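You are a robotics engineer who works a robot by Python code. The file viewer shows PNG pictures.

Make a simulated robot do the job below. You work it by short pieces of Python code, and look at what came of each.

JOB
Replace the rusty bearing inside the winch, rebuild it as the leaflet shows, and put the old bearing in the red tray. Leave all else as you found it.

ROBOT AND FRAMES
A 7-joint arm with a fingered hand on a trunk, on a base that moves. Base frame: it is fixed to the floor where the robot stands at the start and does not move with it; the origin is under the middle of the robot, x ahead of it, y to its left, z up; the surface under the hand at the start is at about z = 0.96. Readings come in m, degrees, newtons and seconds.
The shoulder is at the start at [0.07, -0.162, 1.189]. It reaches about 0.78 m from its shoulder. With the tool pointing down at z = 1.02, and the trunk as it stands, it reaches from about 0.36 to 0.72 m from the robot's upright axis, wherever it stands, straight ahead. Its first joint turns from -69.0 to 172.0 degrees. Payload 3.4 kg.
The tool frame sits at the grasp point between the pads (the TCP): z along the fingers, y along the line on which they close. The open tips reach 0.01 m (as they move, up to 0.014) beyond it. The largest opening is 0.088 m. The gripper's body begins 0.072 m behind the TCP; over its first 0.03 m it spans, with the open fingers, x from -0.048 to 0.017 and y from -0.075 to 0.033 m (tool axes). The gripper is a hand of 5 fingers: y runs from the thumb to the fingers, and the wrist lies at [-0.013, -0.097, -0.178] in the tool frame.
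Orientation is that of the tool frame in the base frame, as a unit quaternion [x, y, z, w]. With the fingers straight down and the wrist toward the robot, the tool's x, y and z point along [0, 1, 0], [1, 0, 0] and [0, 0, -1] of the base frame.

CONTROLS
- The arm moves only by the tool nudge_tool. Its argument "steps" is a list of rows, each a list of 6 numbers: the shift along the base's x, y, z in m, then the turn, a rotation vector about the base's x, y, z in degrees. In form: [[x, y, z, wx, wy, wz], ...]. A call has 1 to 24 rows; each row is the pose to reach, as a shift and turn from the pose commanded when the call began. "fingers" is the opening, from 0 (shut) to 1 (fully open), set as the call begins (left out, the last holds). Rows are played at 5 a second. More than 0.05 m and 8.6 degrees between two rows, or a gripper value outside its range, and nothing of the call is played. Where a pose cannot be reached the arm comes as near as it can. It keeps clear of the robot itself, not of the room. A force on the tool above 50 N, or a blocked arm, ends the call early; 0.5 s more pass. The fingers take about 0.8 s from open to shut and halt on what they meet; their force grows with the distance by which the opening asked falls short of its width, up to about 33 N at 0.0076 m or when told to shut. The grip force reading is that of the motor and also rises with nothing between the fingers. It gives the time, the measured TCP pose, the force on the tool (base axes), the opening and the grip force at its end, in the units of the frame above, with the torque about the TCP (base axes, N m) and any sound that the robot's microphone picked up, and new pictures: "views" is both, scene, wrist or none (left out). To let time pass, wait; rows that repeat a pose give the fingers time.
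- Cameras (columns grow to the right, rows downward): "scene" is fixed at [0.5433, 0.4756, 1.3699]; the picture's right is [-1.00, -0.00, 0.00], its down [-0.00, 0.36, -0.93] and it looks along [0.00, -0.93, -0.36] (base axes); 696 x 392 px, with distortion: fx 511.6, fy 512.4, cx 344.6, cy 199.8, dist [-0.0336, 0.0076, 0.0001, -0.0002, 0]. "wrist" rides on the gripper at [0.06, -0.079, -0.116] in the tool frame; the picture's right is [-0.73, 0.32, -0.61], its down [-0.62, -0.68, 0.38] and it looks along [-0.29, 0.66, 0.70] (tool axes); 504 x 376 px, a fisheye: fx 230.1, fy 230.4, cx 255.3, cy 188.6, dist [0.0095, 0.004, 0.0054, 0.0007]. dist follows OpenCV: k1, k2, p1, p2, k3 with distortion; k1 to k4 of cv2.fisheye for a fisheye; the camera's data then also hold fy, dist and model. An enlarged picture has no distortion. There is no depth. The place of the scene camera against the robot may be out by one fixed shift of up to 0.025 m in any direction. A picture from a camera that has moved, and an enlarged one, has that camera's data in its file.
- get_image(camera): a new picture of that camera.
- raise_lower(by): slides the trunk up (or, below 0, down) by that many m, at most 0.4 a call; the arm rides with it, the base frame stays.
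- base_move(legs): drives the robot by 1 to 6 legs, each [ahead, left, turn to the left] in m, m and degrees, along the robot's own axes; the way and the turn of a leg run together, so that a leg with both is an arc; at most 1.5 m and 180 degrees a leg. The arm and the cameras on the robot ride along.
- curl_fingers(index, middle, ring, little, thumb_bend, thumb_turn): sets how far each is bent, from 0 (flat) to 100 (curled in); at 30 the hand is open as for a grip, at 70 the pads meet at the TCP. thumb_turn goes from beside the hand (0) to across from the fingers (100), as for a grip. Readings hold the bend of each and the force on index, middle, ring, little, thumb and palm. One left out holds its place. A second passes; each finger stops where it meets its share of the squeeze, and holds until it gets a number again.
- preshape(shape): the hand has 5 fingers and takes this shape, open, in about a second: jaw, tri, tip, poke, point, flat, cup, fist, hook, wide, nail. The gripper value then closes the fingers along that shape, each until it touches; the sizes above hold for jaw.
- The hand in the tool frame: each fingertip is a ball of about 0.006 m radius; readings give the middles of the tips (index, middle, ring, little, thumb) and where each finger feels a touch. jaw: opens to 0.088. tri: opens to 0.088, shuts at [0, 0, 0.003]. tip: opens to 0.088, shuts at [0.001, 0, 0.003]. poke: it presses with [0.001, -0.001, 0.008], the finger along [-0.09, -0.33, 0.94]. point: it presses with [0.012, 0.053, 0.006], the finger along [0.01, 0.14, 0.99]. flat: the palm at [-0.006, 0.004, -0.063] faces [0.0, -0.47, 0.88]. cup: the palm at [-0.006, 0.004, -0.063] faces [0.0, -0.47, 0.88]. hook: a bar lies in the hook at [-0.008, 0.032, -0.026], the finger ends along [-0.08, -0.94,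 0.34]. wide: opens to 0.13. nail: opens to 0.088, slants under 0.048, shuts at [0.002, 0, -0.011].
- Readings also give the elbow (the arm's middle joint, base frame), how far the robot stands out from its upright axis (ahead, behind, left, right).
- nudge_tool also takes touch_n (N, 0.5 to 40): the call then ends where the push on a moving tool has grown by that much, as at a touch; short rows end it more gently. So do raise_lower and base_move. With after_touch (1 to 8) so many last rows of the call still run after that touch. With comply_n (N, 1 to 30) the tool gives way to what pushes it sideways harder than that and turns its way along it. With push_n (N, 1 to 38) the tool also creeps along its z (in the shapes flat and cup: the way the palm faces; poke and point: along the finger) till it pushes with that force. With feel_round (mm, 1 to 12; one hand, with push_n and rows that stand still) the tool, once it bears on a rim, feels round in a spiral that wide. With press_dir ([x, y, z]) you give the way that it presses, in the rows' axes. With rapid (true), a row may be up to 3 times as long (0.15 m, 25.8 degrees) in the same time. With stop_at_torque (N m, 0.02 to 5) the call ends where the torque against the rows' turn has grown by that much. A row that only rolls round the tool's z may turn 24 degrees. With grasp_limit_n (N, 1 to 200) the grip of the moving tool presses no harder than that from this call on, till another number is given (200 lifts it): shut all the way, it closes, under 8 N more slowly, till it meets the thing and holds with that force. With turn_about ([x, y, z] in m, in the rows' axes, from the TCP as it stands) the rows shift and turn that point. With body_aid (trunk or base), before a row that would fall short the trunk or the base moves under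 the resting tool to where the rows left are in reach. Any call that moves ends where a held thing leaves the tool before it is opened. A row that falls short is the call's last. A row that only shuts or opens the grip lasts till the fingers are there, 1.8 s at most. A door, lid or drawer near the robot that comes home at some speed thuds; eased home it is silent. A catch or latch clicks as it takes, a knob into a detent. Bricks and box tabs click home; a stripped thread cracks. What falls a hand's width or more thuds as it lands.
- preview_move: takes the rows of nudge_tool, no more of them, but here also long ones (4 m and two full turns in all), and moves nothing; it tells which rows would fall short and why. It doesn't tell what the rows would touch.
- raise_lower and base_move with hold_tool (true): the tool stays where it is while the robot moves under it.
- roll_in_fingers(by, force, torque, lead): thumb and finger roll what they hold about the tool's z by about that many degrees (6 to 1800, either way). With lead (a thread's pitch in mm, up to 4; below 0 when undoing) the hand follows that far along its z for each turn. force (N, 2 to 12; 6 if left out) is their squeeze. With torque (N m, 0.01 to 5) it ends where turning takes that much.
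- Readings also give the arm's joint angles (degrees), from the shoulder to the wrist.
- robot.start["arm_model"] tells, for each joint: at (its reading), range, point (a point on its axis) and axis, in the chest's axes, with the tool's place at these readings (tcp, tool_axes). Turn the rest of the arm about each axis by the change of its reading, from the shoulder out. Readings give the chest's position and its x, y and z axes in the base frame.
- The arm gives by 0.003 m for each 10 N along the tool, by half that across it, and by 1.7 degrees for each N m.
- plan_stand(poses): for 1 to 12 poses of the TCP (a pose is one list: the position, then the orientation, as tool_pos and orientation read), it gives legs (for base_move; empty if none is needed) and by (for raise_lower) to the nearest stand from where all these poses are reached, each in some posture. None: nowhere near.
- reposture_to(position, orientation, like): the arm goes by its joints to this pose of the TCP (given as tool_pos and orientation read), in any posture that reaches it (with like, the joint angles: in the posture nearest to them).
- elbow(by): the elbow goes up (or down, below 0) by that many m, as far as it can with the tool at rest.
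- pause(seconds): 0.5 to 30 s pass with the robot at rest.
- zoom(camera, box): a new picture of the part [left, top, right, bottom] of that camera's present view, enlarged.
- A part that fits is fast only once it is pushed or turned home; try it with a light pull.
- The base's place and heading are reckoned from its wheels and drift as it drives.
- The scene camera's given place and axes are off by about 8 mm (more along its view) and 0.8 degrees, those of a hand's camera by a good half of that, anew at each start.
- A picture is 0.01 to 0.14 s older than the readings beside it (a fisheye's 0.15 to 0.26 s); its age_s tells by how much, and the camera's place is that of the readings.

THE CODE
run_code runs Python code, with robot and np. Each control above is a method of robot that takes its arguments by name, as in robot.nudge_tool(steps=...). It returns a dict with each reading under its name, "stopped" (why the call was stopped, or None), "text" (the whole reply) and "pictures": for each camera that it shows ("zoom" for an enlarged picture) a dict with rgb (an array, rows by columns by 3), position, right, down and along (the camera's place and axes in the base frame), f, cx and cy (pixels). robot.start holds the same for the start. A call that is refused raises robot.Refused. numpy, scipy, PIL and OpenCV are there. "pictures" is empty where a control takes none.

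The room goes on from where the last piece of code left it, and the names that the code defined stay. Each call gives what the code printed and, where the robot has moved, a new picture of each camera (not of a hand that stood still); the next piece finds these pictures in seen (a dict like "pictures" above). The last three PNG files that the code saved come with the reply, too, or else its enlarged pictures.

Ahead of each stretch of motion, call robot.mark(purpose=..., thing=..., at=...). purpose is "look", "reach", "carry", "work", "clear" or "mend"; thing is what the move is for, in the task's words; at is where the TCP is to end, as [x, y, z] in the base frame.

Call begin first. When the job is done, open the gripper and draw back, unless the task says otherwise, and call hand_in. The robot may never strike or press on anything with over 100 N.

Request:
begin()

```text
The code runs in /workdir/runs/start0.
time: 0.0
tool_pos: [0.466, -0.2893, 1.1337]
orientation: [0.707, 0.707, 0.0, 0.0]
ft_force: [-0.5, -0.3, -0.8]
torque: [0.01, 0.02, -0.01]
gripper_width: 0.0875
gripper_force: 0.0
shape: jaw
bend: [30.0, 30.0, 30.0, 30.0, 30.0, 97.0]
finger forces: [0.0, 0.0, 0.0, 0.0, 0.1, 0.0]
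fingertips: [[0.0059, 0.0487, 0.0026], [-0.0091, 0.0501, 0.0029], [-0.023, 0.049, -0.0006], [-0.0364, 0.048, -0.0152], [0.0, -0.0492, 0.0011]]
joint angles: [107.3, 74.4, -83.9, 116.4, 79.5, -80.9, 42.6]
elbow: [0.1744, -0.4529, 1.225]
trunk travel left (down, up): [-0.675, 0.265]
robot x, y, heading: [0.0006, -0.0028, -0.2]
stands out: [0.53, 0.261, 0.261, 0.52]
chest position: [0.0006, -0.0025, 1.1884]
chest axes: [[1.0, 0.0, -0.0004], [0.0, 1.0, 0.0022], [0.0004, -0.0022, 1.0]]
at 0 s; pictures: scene, wrist
```

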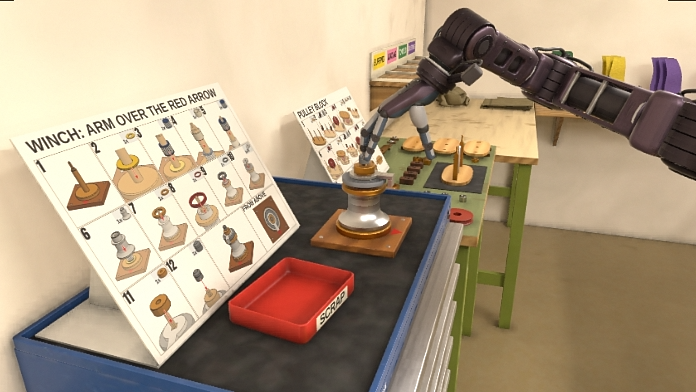

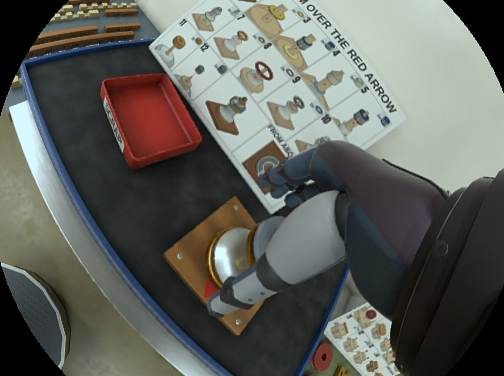

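```python
from PIL import Image
import cv2
print(robot.start.keys())
print(robot.start['arm_model'])
def save(p,name,scale=1):
    im=Image.fromarray(p['rgb'].astype(np.uint8))
    if scale!=1: im=im.resize((int(im.width*scale),int(im.height*scale)),Image.LANCZOS)
    im.save(name)
def zoom(cam,box,name):
    r=robot.zoom(camera=cam,box=box)
    p=r['pictures']['zoom']; save(p,name); return p
z1=zoom('scene',[10,75,310,375],'z1.png')
z2=zoom('scene',[300,130,430,270],'z2.png')
z3=zoom('scene',[370,110,520,240],'z3.png')
print(z1['rgb'].shape, {k:v for k,v in z1.items() if k!='rgb'})
```

```text
dict_keys(['stopped', 'text', 'time', 'tool_pos', 'orientation', 'ft_force', 'torque', 'gripper_width', 'gripper_force', 'shape', 'bend', 'finger forces', 'fingertips', 'joint angles', 'elbow', 'trunk travel left (down, up)', 'robot x, y, heading', 'stands out', 'chest position', 'chest axes', 'pictures', 'arm_model'])
{'at': [107.32, 74.35, -83.87, 116.39, 79.46, -80.94, 42.55], 'range': [[-66.0, 170.0], [-23.0, 147.0], [-147.0, 147.0], [2.0, 144.0], [-164.0, 164.0], [-81.0, 81.0], [-172.0, 172.0]], 'point': [[0.0695, -0.0925, 0.0002], [0.0695, -0.159, 0.0004], [0.0934, -0.2483, 0.008], [0.1742, -0.4488, 0.0369], [0.2484, -0.4141, 0.0698], [0.3684, -0.2953, 0.1248], [0.4015, -0.2955, 0.0809]], 'axis': [[0.0, -1.0, 0.0022], [0.2981, -0.0021, -0.9545], [0.2575, -0.9628, 0.0825], [-0.3945, -0.0268, 0.9185], [0.6757, 0.6689, 0.3097], [0.54, -0.7352, 0.4097], [0.6019, -0.0029, -0.7985]], 'slides': [False, False, False, False, False, False, False], 'tcp': [0.4653, -0.2834, -0.0531], 'tool_axes': [[0.0, 1.0, -0.0036], [1.0, 0.0, 0.0002], [0.0002, -0.0036, -1.0]]}
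(390, 696, 3) {'position': array([0.5433, 0.4756, 1.3699]), 'right': array([-1.    , -0.0042,  0.    ]), 'down': array([-0.0015,  0.3629, -0.9318]), 'along': array([ 0.0039, -0.9318, -0.3629]), 'f': 654.9, 'cx': 464.2, 'cy': 161.8, 'age_s': 0.07}
at 0 s; pictures: z1.png, z2.png, z3.png
```

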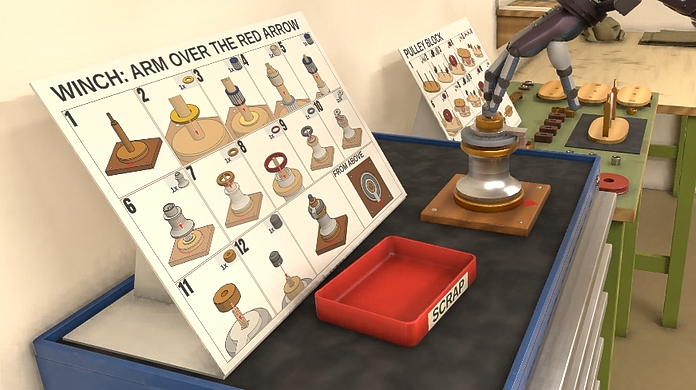

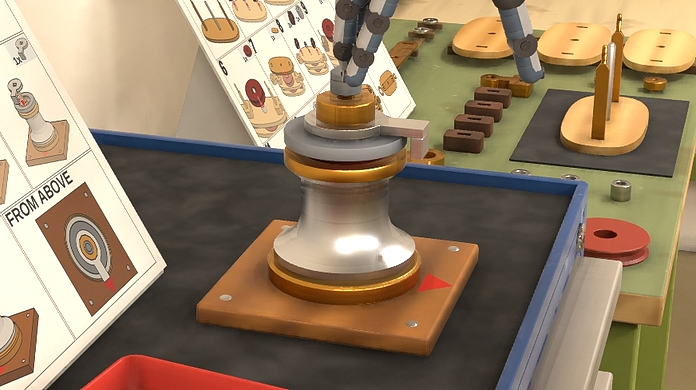

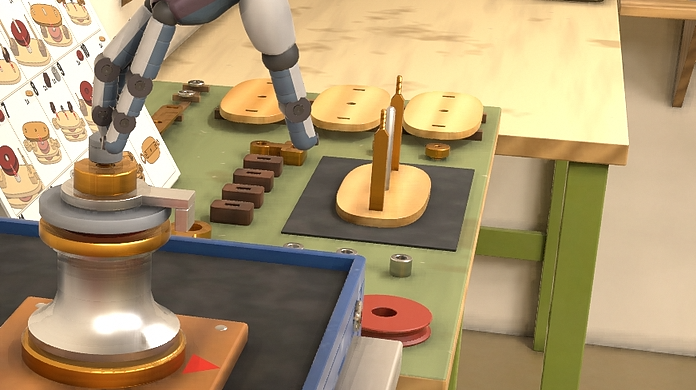

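```python
a=zoom('scene',[20,120,160,200],'z1.png')
b=zoom('scene',[130,90,270,170],'z2.png')
c=zoom('scene',[70,185,210,265+20],'z3.png')
```

```text
at 0 s; pictures: z1.png, z2.png, z3.png
```

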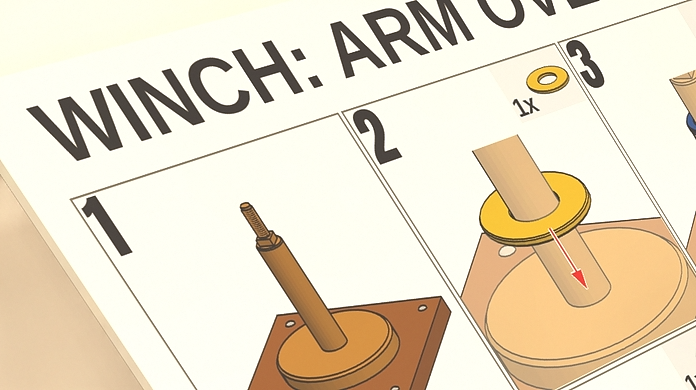

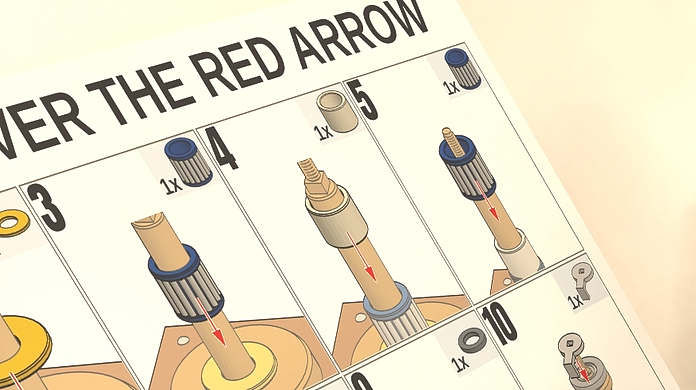

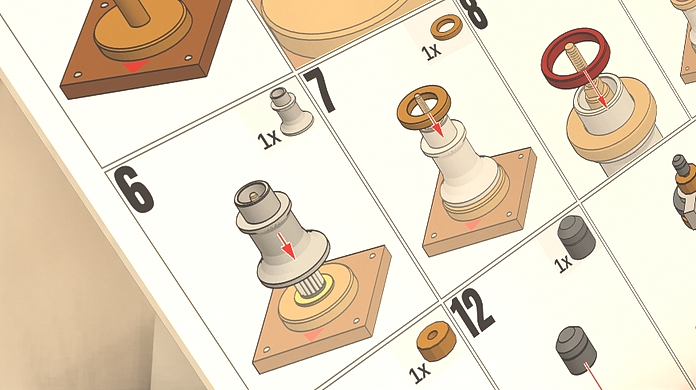

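```python
a=zoom('scene',[180,140,300,230],'z1.png')
b=zoom('scene',[115,250,255,360],'z2.png')
c=zoom('scene',[200,190,310,290],'z3.png')
```

```text
at 0 s; pictures: z1.png, z2.png, z3.png
```

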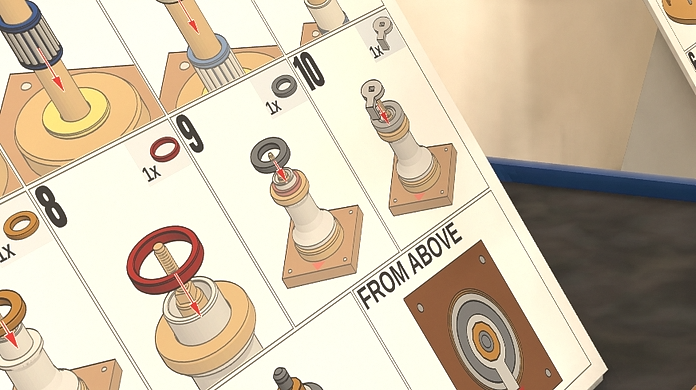

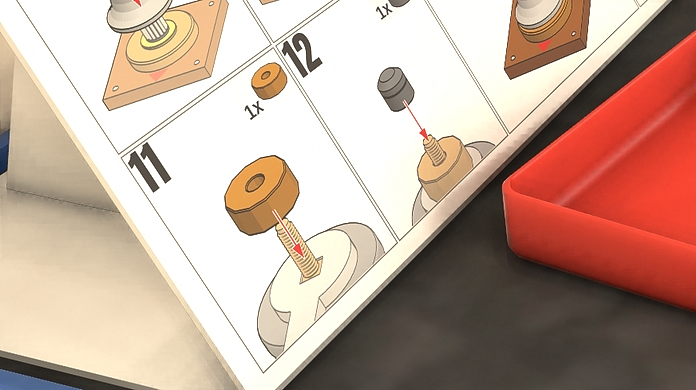

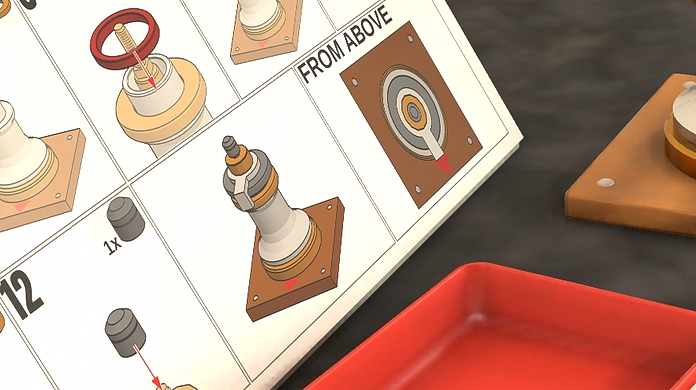

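```python
a=zoom('wrist',[150,0,410,200],'z1.png')
b=zoom('wrist',[150,190,330,340],'z2.png')
c=zoom('wrist',[290,290,420,376],'z3.png')
```

```text
at 0 s; pictures: z1.png, z2.png, z3.png
```

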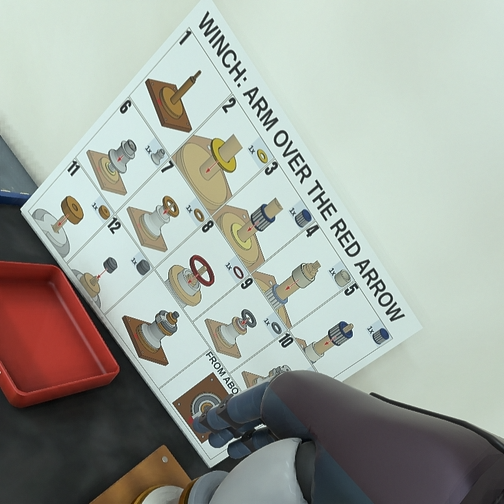

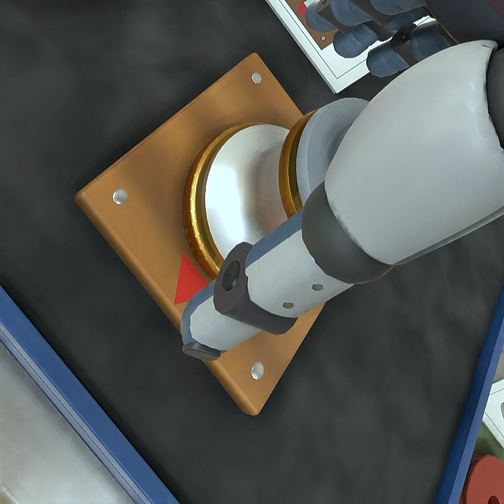

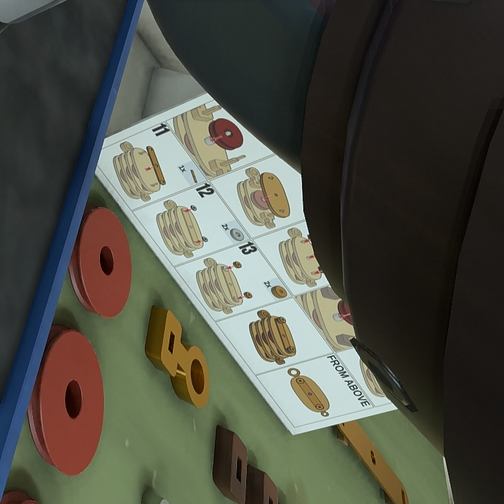

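```python
a=zoom('wrist',[0,0,170,130],'z1.png')
b=zoom('wrist',[0,60,250,376],'z2.png')
c=zoom('scene',[335,140,415,200],'z3.png')
```

```text
at 0 s; pictures: z1.png, z2.png, z3.png
```

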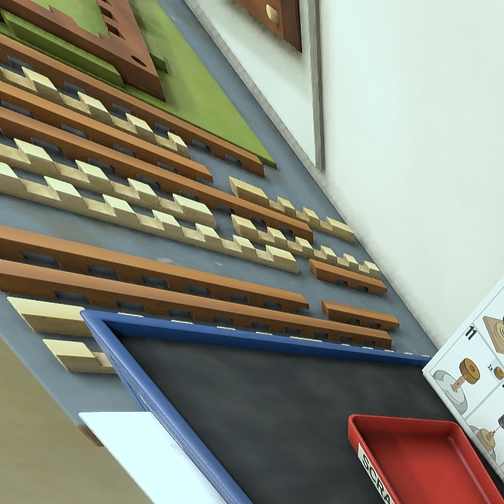

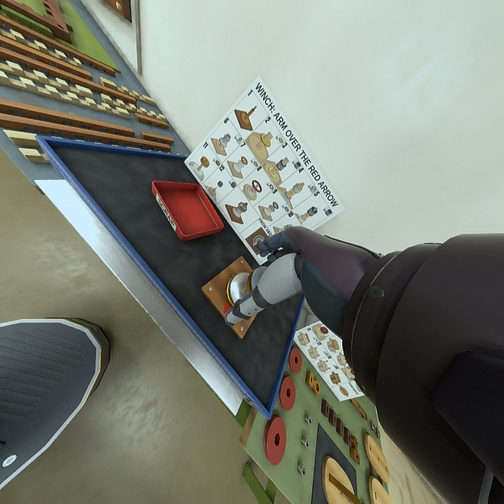

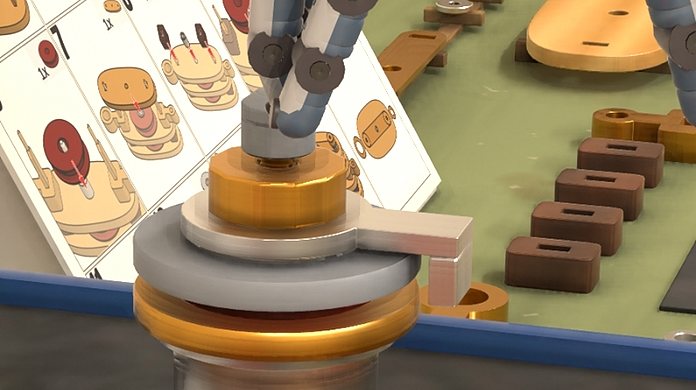

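```python
a=zoom('scene',[270,160,470,270],'z1.png')
b=zoom('scene',[340,200,540,392],'z2.png')
c=zoom('scene',[300,150,420,262],'z3.png')
for p in (a,b,c): print({k:v for k,v in p.items() if k!='rgb'})
print({k:v for k,v in robot.start['pictures']['wrist'].items() if k!='rgb'})
print({k:v for k,v in robot.start['pictures']['scene'].items() if k!='rgb'})
```

```text
{'position': array([0.5433, 0.4756, 1.3699]), 'right': array([-1.    , -0.0042,  0.    ]), 'down': array([-0.0015,  0.3629, -0.9318]), 'along': array([ 0.0039, -0.9318, -0.3629]), 'f': 1776.2, 'cx': 259.2, 'cy': 141.8, 'age_s': 0.07}
{'position': array([0.5433, 0.4756, 1.3699]), 'right': array([-1.    , -0.0042,  0.    ]), 'down': array([-0.0015,  0.3629, -0.9318]), 'along': array([ 0.0039, -0.9318, -0.3629]), 'f': 1030.0, 'cx': 153.9, 'cy': -0.4, 'age_s': 0.07}
{'position': array([0.5433, 0.4756, 1.3699]), 'right': array([-1.    , -0.0042,  0.    ]), 'down': array([-0.0015,  0.3629, -0.9318]), 'along': array([ 0.0039, -0.9318, -0.3629]), 'f': 1781.1, 'cx': 294.0, 'cy': 173.1, 'age_s': 0.07}
{'position': array([ 0.387 , -0.2276,  1.2507]), 'right': array([ 0.3241, -0.7273,  0.6049]), 'down': array([-0.6809, -0.6233, -0.3847]), 'along': array([ 0.6568, -0.2872, -0.6972]), 'f': 230.1, 'cx': 255.3, 'cy': 188.6, 'fy': 230.4, 'dist': array([0.0095, 0.004 , 0.0054, 0.0007]), 'model': 'fisheye', 'age_s': 0.2}
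{'position': array([0.5433, 0.4756, 1.3699]), 'right': array([-1.    , -0.0042,  0.    ]), 'down': array([-0.0015,  0.3629, -0.9318]), 'along': array([ 0.0039, -0.9318, -0.3629]), 'f': 511.6, 'cx': 344.6, 'cy': 199.8, 'fy': 512.4, 'dist': array([-0.0336,  0.0076,  0.0001, -0.0002,  0.    ]), 'model': 'radial', 'age_s': 0.07}
at 0 s; pictures: z1.png, z2.png, z3.png
```

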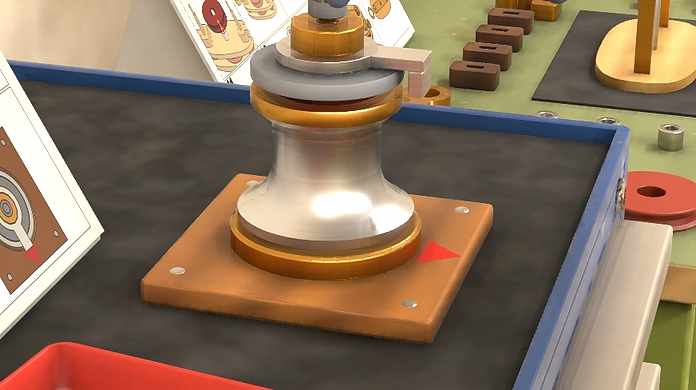

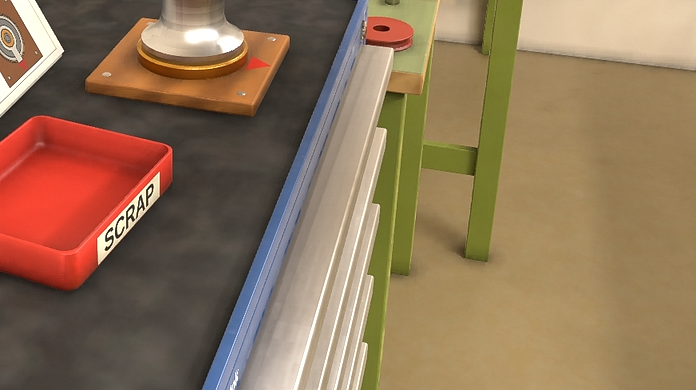

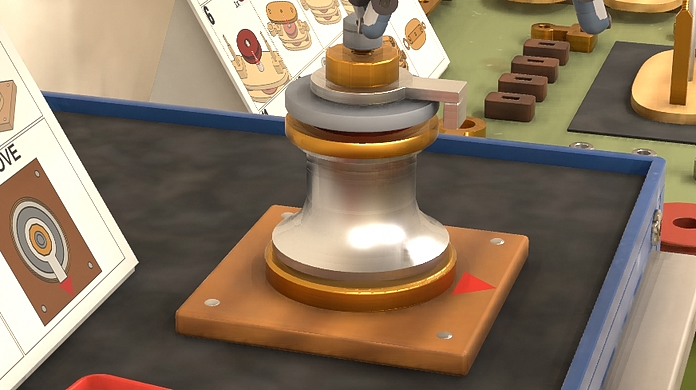

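```python
from scipy.spatial.transform import Rotation as Rot
from scipy.optimize import least_squares
np.set_printoptions(precision=4,suppress=True,linewidth=150)
def ray(p,u,v):
    fx=p['f']; fy=p.get('fy',fx)
    m=p.get('model')
    K=np.array([[fx,0,p['cx']],[0,fy,p['cy']],[0,0,1.]])
    if m=='fisheye':
        x,y=(u-p['cx'])/fx,(v-p['cy'])/fy
        td=np.hypot(x,y); k=p['dist']; th=td
        for _ in range(20):
            f=th*(1+k[0]*th**2+k[1]*th**4+k[2]*th**6+k[3]*th**8)-td
            df=1+3*k[0]*th**2+5*k[1]*th**4+7*k[2]*th**6+9*k[3]*th**8
            th-=f/df
        c=np.array([np.sin(th)*x/max(td,1e-9),np.sin(th)*y/max(td,1e-9),np.cos(th)])
    elif m=='radial':
        q=cv2.undistortPoints(np.array([[[u,v]]],float),K,np.array(p['dist']))[0,0]; c=np.array([q[0],q[1],1])
    else: c=np.array([(u-p['cx'])/fx,(v-p['cy'])/fy,1])
    d=c[0]*p['right']+c[1]*p['down']+c[2]*p['along']
    return np.array(p['position']),d/np.linalg.norm(d)
def proj(p,X):
    X=np.atleast_2d(X)-p['position']
    c=np.stack([X@p['right'],X@p['down'],X@p['along']],1)
    fx=p['f']; fy=p.get('fy',fx); m=p.get('model')
    if m=='fisheye':
        r=np.hypot(c[:,0],c[:,1]); th=np.arctan2(r,c[:,2]); k=p['dist']
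        td=th*(1+k[0]*th**2+k[1]*th**4+k[2]*th**6+k[3]*th**8)
        x=c[:,0]/r*td; y=c[:,1]/r*td
    else:
        x=c[:,0]/c[:,2]; y=c[:,1]/c[:,2]
        if m=='radial':
            k=p['dist']; r2=x*x+y*y; s=1+k[0]*r2+k[1]*r2*r2+k[4]*r2**3
            x,y=x*s+2*k[2]*x*y+k[3]*(r2+2*x*x), y*s+k[2]*(r2+2*y*y)+2*k[3]*x*y
    return np.stack([fx*x+p['cx'],fy*y+p['cy']],1)
def onz(p,u,v,z):
    o,d=ray(p,u,v); return o+d*(z-o[2])/d[2]
def tri(rs):
    A=np.zeros((3,3)); b=np.zeros(3)
    for o,d in rs:
        M=np.eye(3)-np.outer(d,d); A+=M; b+=M@o
    X=np.linalg.solve(A,b)
    return X,[float(np.linalg.norm(np.cross(X-o,d))) for o,d in rs]
W0=zoom('wrist',[150,190,330,340],'z2.png')
S0=c
print({k:v for k,v in W0.items() if k!='rgb'})
for nm,s,w in [('near+x',(212,302),(256.5,78)),('near-x',(444.5,335.5),(120,197)),('far-x',(496.5,241),(257.5,370))]:
    print(nm,tri([ray(S0,*s),ray(W0,*w)]))
print('arrow',tri([ray(S0,496,288),ray(W0,174,304)]))
def show(p,name,pts=None,scale=2,col=(0,255,0)):
    im=cv2.resize(np.ascontiguousarray(p['rgb'].astype(np.uint8)),None,fx=scale,fy=scale,interpolation=cv2.INTER_CUBIC)
    if pts is not None:
        for u,v in proj(p,np.array(pts)):
            if np.isfinite(u) and abs(u)<1e4 and abs(v)<1e4: cv2.circle(im,(int(round((u+.5)*scale-.5)),int(round((v+.5)*scale-.5))),1,col,-1)
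    Image.fromarray(im).save(name)
S1=zoom('scene',[345,115,445,175],'z1.png')
st=robot.start
R=Rot.from_quat(st['orientation']).as_matrix()
tips=np.array(st['tool_pos'])+np.array(st['fingertips'])@R.T
print(tips, proj(S1,tips))
show(S1,'z1.png',tips)
```

```text
{'position': array([ 0.387 , -0.2276,  1.2507]), 'right': array([ 0.3241, -0.7273,  0.6049]), 'down': array([-0.6809, -0.6233, -0.3847]), 'along': array([ 0.6568, -0.2872, -0.6972]), 'f': 516.7, 'cx': 300.0, 'cy': 34.8, 'age_s': 0.2}
near+x (array([ 0.5846, -0.3232,  0.9874]), [0.003695293416400252, 0.003695293416400194])
near-x (array([ 0.473 , -0.2866,  0.9893]), [0.0020340110006039987, 0.002034011000604211])
far-x (array([ 0.4377, -0.3921,  0.9926]), [0.001948091451361489, 0.0019480914513615507])
arrow (array([ 0.4439, -0.336 ,  0.9915]), [0.0016080077331696353, 0.0016080077331697702])
[[ 0.5147 -0.2834  1.1311]
 [ 0.5161 -0.2984  1.1308]
 [ 0.515  -0.3123  1.1343]
 [ 0.514  -0.3257  1.1489]
 [ 0.4168 -0.2893  1.1326]] [[153.0721 329.1448]
 [145.2634 311.7832]
 [148.1711 281.5614]
 [151.2984 209.7864]
 [559.2903 316.3135]]
at 0 s; pictures: z2.png, z1.png
```

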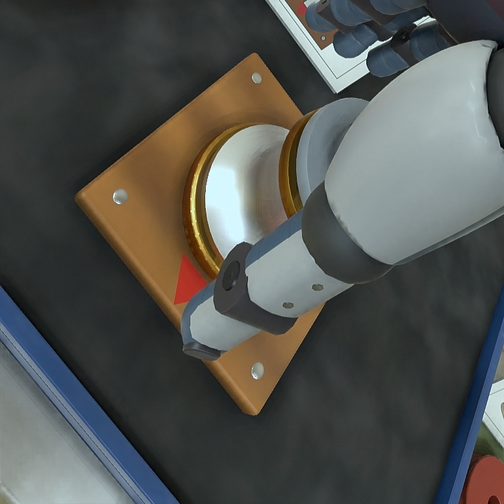

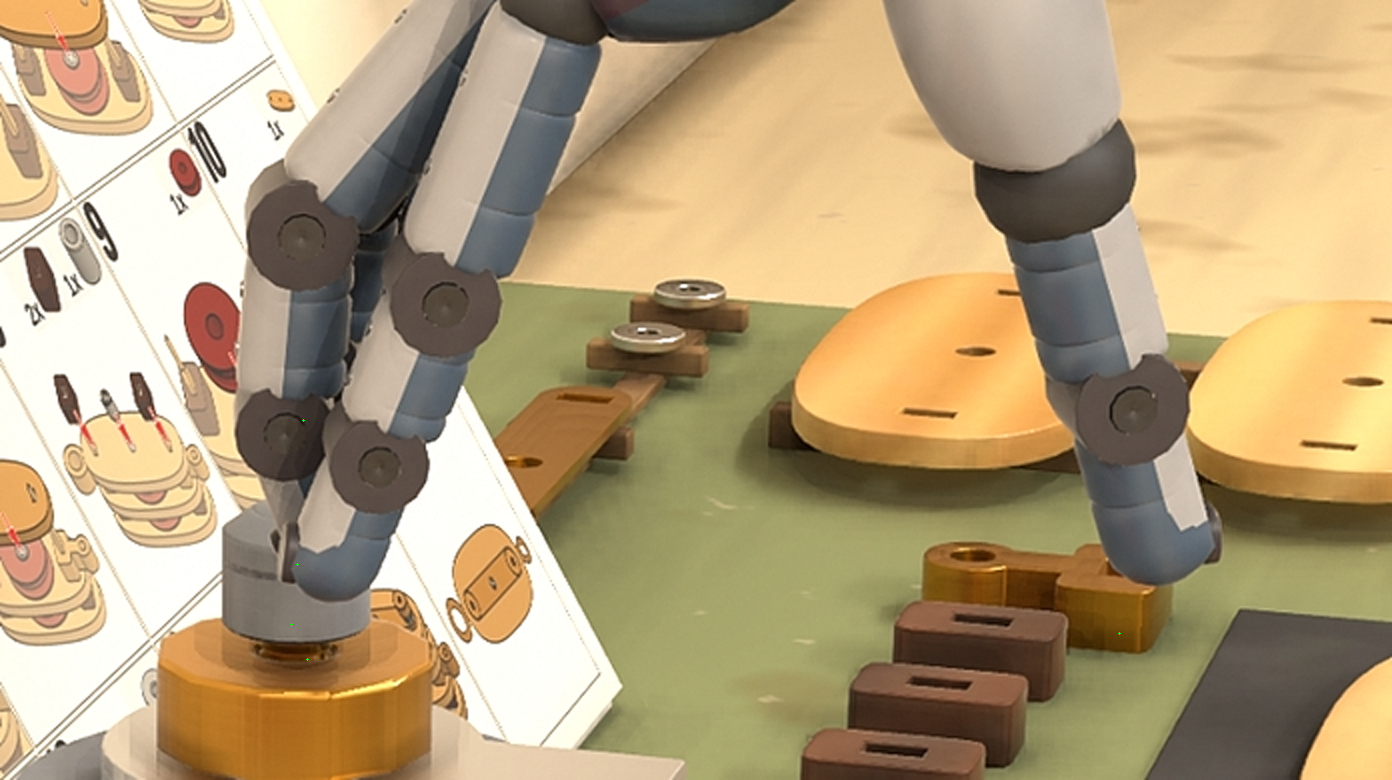

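```python
def ortho(p,z,x0=0.25,x1=0.9,y0=-0.75,y1=0.3,res=0.001,grid=0.05):
    xs=np.arange(x1,x0,-res); ys=np.arange(y1,y0,-res)
    X,Y=np.meshgrid(xs,ys,indexing='ij')
    P=np.stack([X.ravel(),Y.ravel(),np.full(X.size,z)],1)
    uv=proj(p,P).astype(np.float32)
    im=cv2.remap(np.ascontiguousarray(p['rgb'].astype(np.uint8)),uv[:,0].reshape(X.shape),uv[:,1].reshape(X.shape),cv2.INTER_LINEAR)
    if grid:
        for gx in np.arange(np.ceil(x0/grid)*grid,x1,grid):
            r=int(round((x1-gx)/res)); cv2.line(im,(0,r),(8,r),(0,255,0),1); cv2.putText(im,'%.2f'%gx,(10,r+4),0,0.4,(0,255,0),1)
            for gy in np.arange(np.ceil(y0/grid)*grid,y1,grid):
                cv2.circle(im,(int(round((y1-gy)/res)),r),1,(0,255,0),-1)
        for gy in np.arange(np.ceil(y0/grid)*grid,y1,grid):
            cc=int(round((y1-gy)/res)); cv2.putText(im,'%.2f'%gy,(cc-16,12),0,0.35,(0,255,0),1)
    return im
Image.fromarray(ortho(robot.start['pictures']['wrist'],0.96)).save('o1.png')
sc=dict(robot.start['pictures']['scene']); sc['position']=sc['position']+np.array([0.0037,0,-0.012])
Image.fromarray(ortho(sc,0.96)).save('o2.png')
```

```text
at 0 s; pictures: o1.png, o2.png
```

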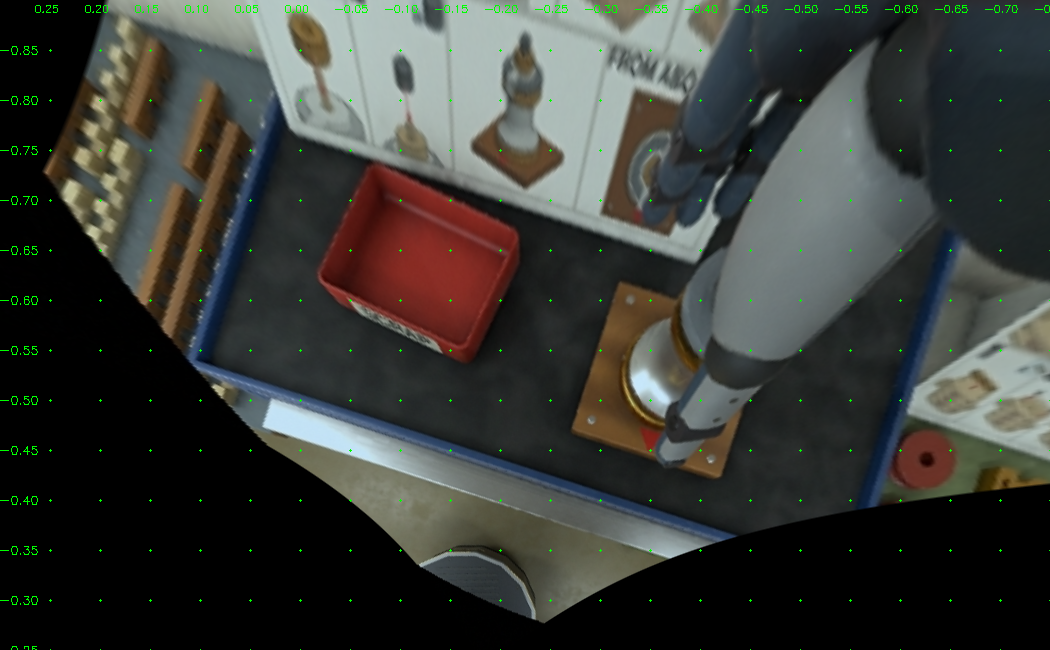

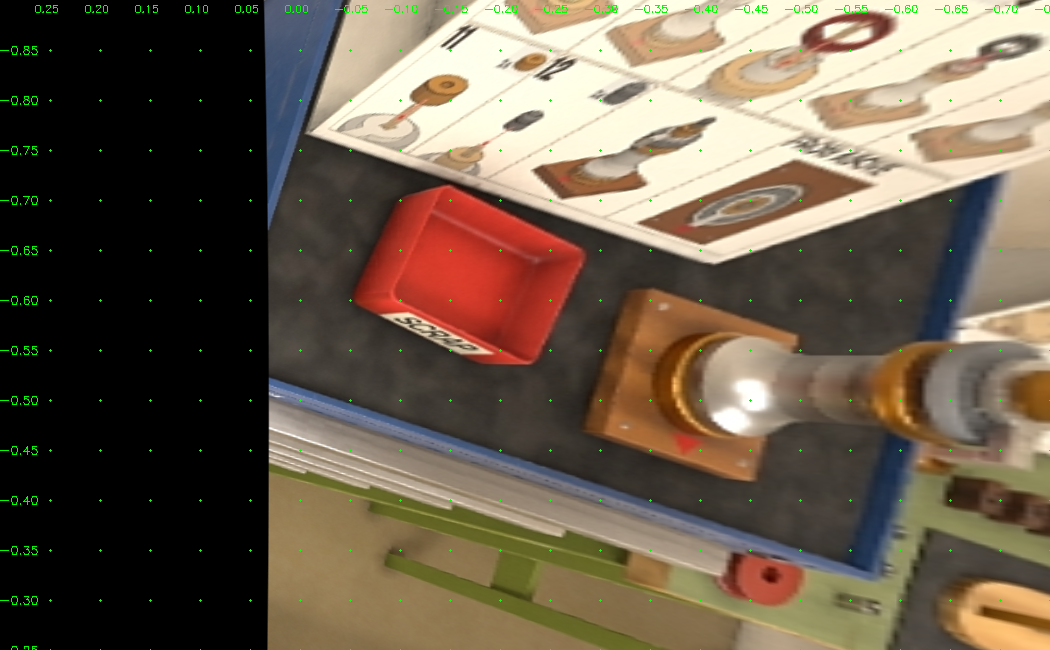

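```python
a=zoom('scene',[360,20,480,110],'z1.png')
b=zoom('wrist',[235,240,365,370],'z2.png')
c=zoom('scene',[0,250,250,392],'z3.png')
```

```text
at 0 s; pictures: z1.png, z2.png, z3.png
```

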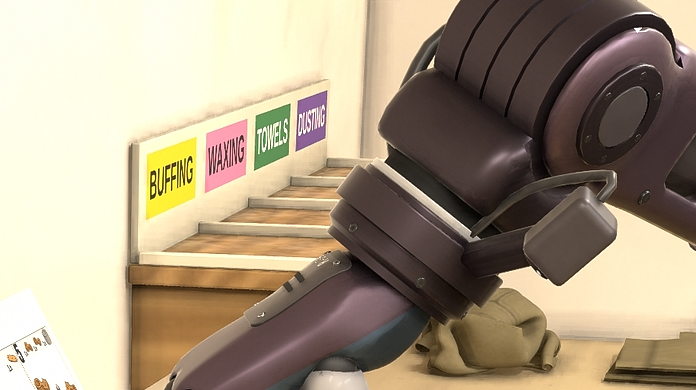

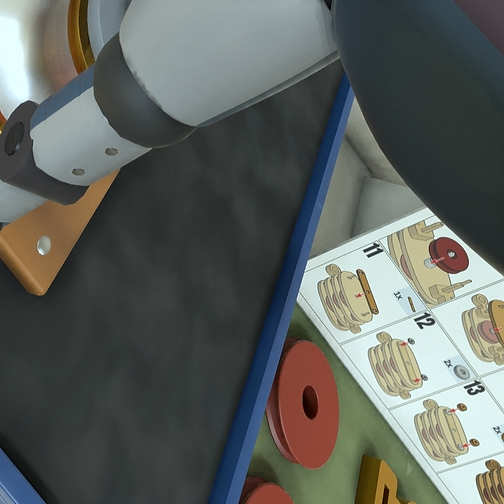

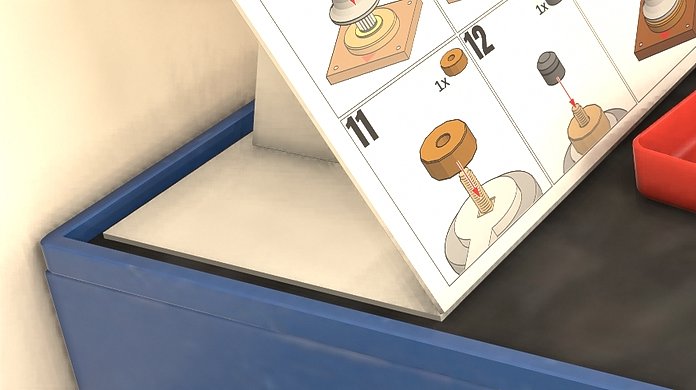

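```python
a=zoom('scene',[470,20,696,170],'z1.png')
b=zoom('wrist',[90,60,215,180],'z2.png')
c=zoom('scene',[380,130,500,235],'z3.png')
```

```text
at 0 s; pictures: z1.png, z2.png, z3.png
```

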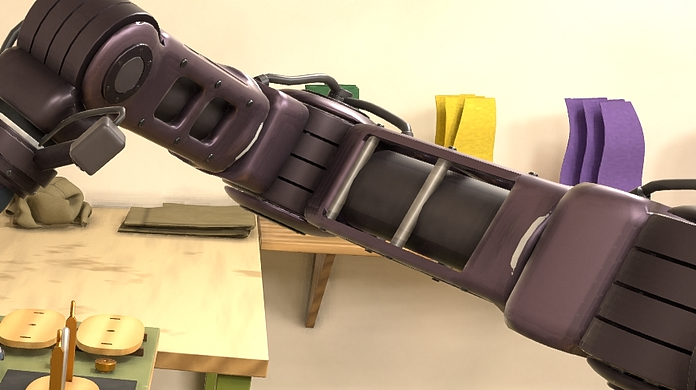

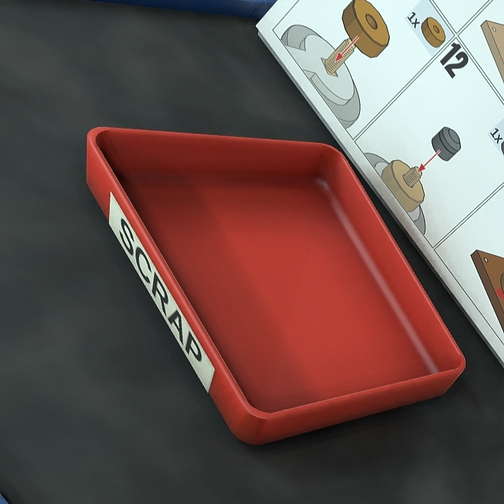

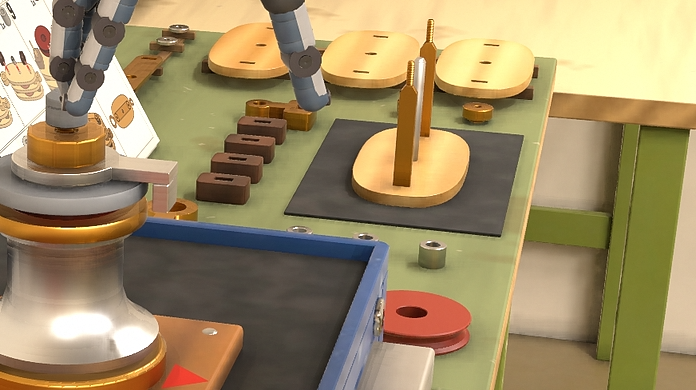

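```python
S=robot.start['pictures']['scene']
# leaflet corners from zoom
Z=zoom('scene',[0,70,310,380],'z1.png')
print({k:v for k,v in Z.items() if k!='rgb'})
show(Z,'z1.png',None,2)
```

```text
{'position': array([0.5433, 0.4756, 1.3699]), 'right': array([-1.    , -0.0042,  0.    ]), 'down': array([-0.0015,  0.3629, -0.9318]), 'along': array([ 0.0039, -0.9318, -0.3629]), 'f': 633.3, 'cx': 448.8, 'cy': 162.9, 'age_s': 0.07}
at 0 s; pictures: z1.png
```

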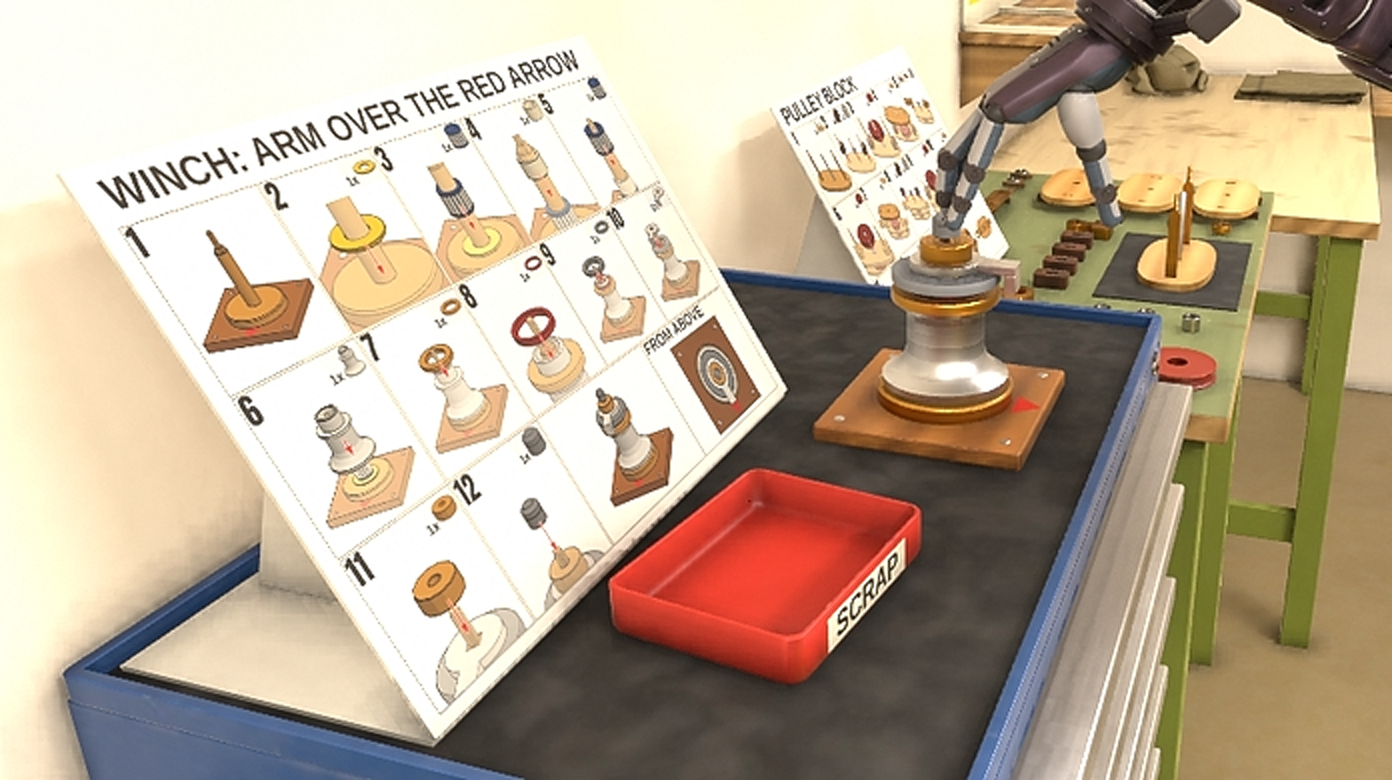

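```python
cs=np.array([[62,174],[582,37],[787,388],[437,740]])/2
rs=[ray(Z,*q) for q in cs]
def res(t):
    t=np.r_[t,1.0]
    P=[o+d*tt for (o,d),tt in zip(rs,t)]
    return P[0]+P[2]-P[1]-P[3]
t=np.r_[least_squares(res,[1,1,1]).x,1]
k=(0.962+0.008-rs[3][0][2])/rs[3][1][2]
LP=np.array([o+d*tt*k for (o,d),tt in zip(rs,t)]); print(LP, np.linalg.norm(LP[1]-LP[0]),np.linalg.norm(LP[3]-LP[0]))
def panel(a0,a1,b0,b1,n=650):
    cor=np.array([LP[0]+a*(LP[1]-LP[0])+b*(LP[3]-LP[0]) for a in (a0,a1) for b in (b0,b1)])
    uv=proj(S,cor); box=[int(max(0,uv[:,0].min()-2)),int(uv[:,1].min()-2),int(uv[:,0].max()+2),int(uv[:,1].max()+2)]
    p=robot.zoom(camera='scene',box=box)['pictures']['zoom']
    w=np.linalg.norm(LP[1]-LP[0])*(a1-a0); h=np.linalg.norm(LP[3]-LP[0])*(b1-b0)
    A,B=np.meshgrid(np.linspace(a0,a1,int(n*w/h)),np.linspace(b0,b1,n))
    P=LP[0]+A.reshape(-1,1)*(LP[1]-LP[0])+B.reshape(-1,1)*(LP[3]-LP[0])
    q=proj(p,P).astype(np.float32)
    return cv2.remap(np.ascontiguousarray(p['rgb'].astype(np.uint8)),q[:,0].reshape(A.shape),q[:,1].reshape(A.shape),cv2.INTER_CUBIC)
rows=[]
for j,(b0,b1) in enumerate([(0.10,0.40),(0.39,0.69),(0.68,0.98)]):
    ims=[panel(0.02+0.192*i,0.02+0.192*(i+1),b0,b1,450) for i in range(5)]
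    Image.fromarray(np.hstack(ims)).save('L%d.png'%j)
```

```text
[[ 0.9115 -0.0638  1.2306]
 [ 0.7812 -0.4759  1.2287]
 [ 0.6329 -0.4227  0.9681]
 [ 0.7632 -0.0105  0.97  ]] 0.43223100140215365 0.3045019212088796
at 0 s; pictures: none, as the robot has not moved
```

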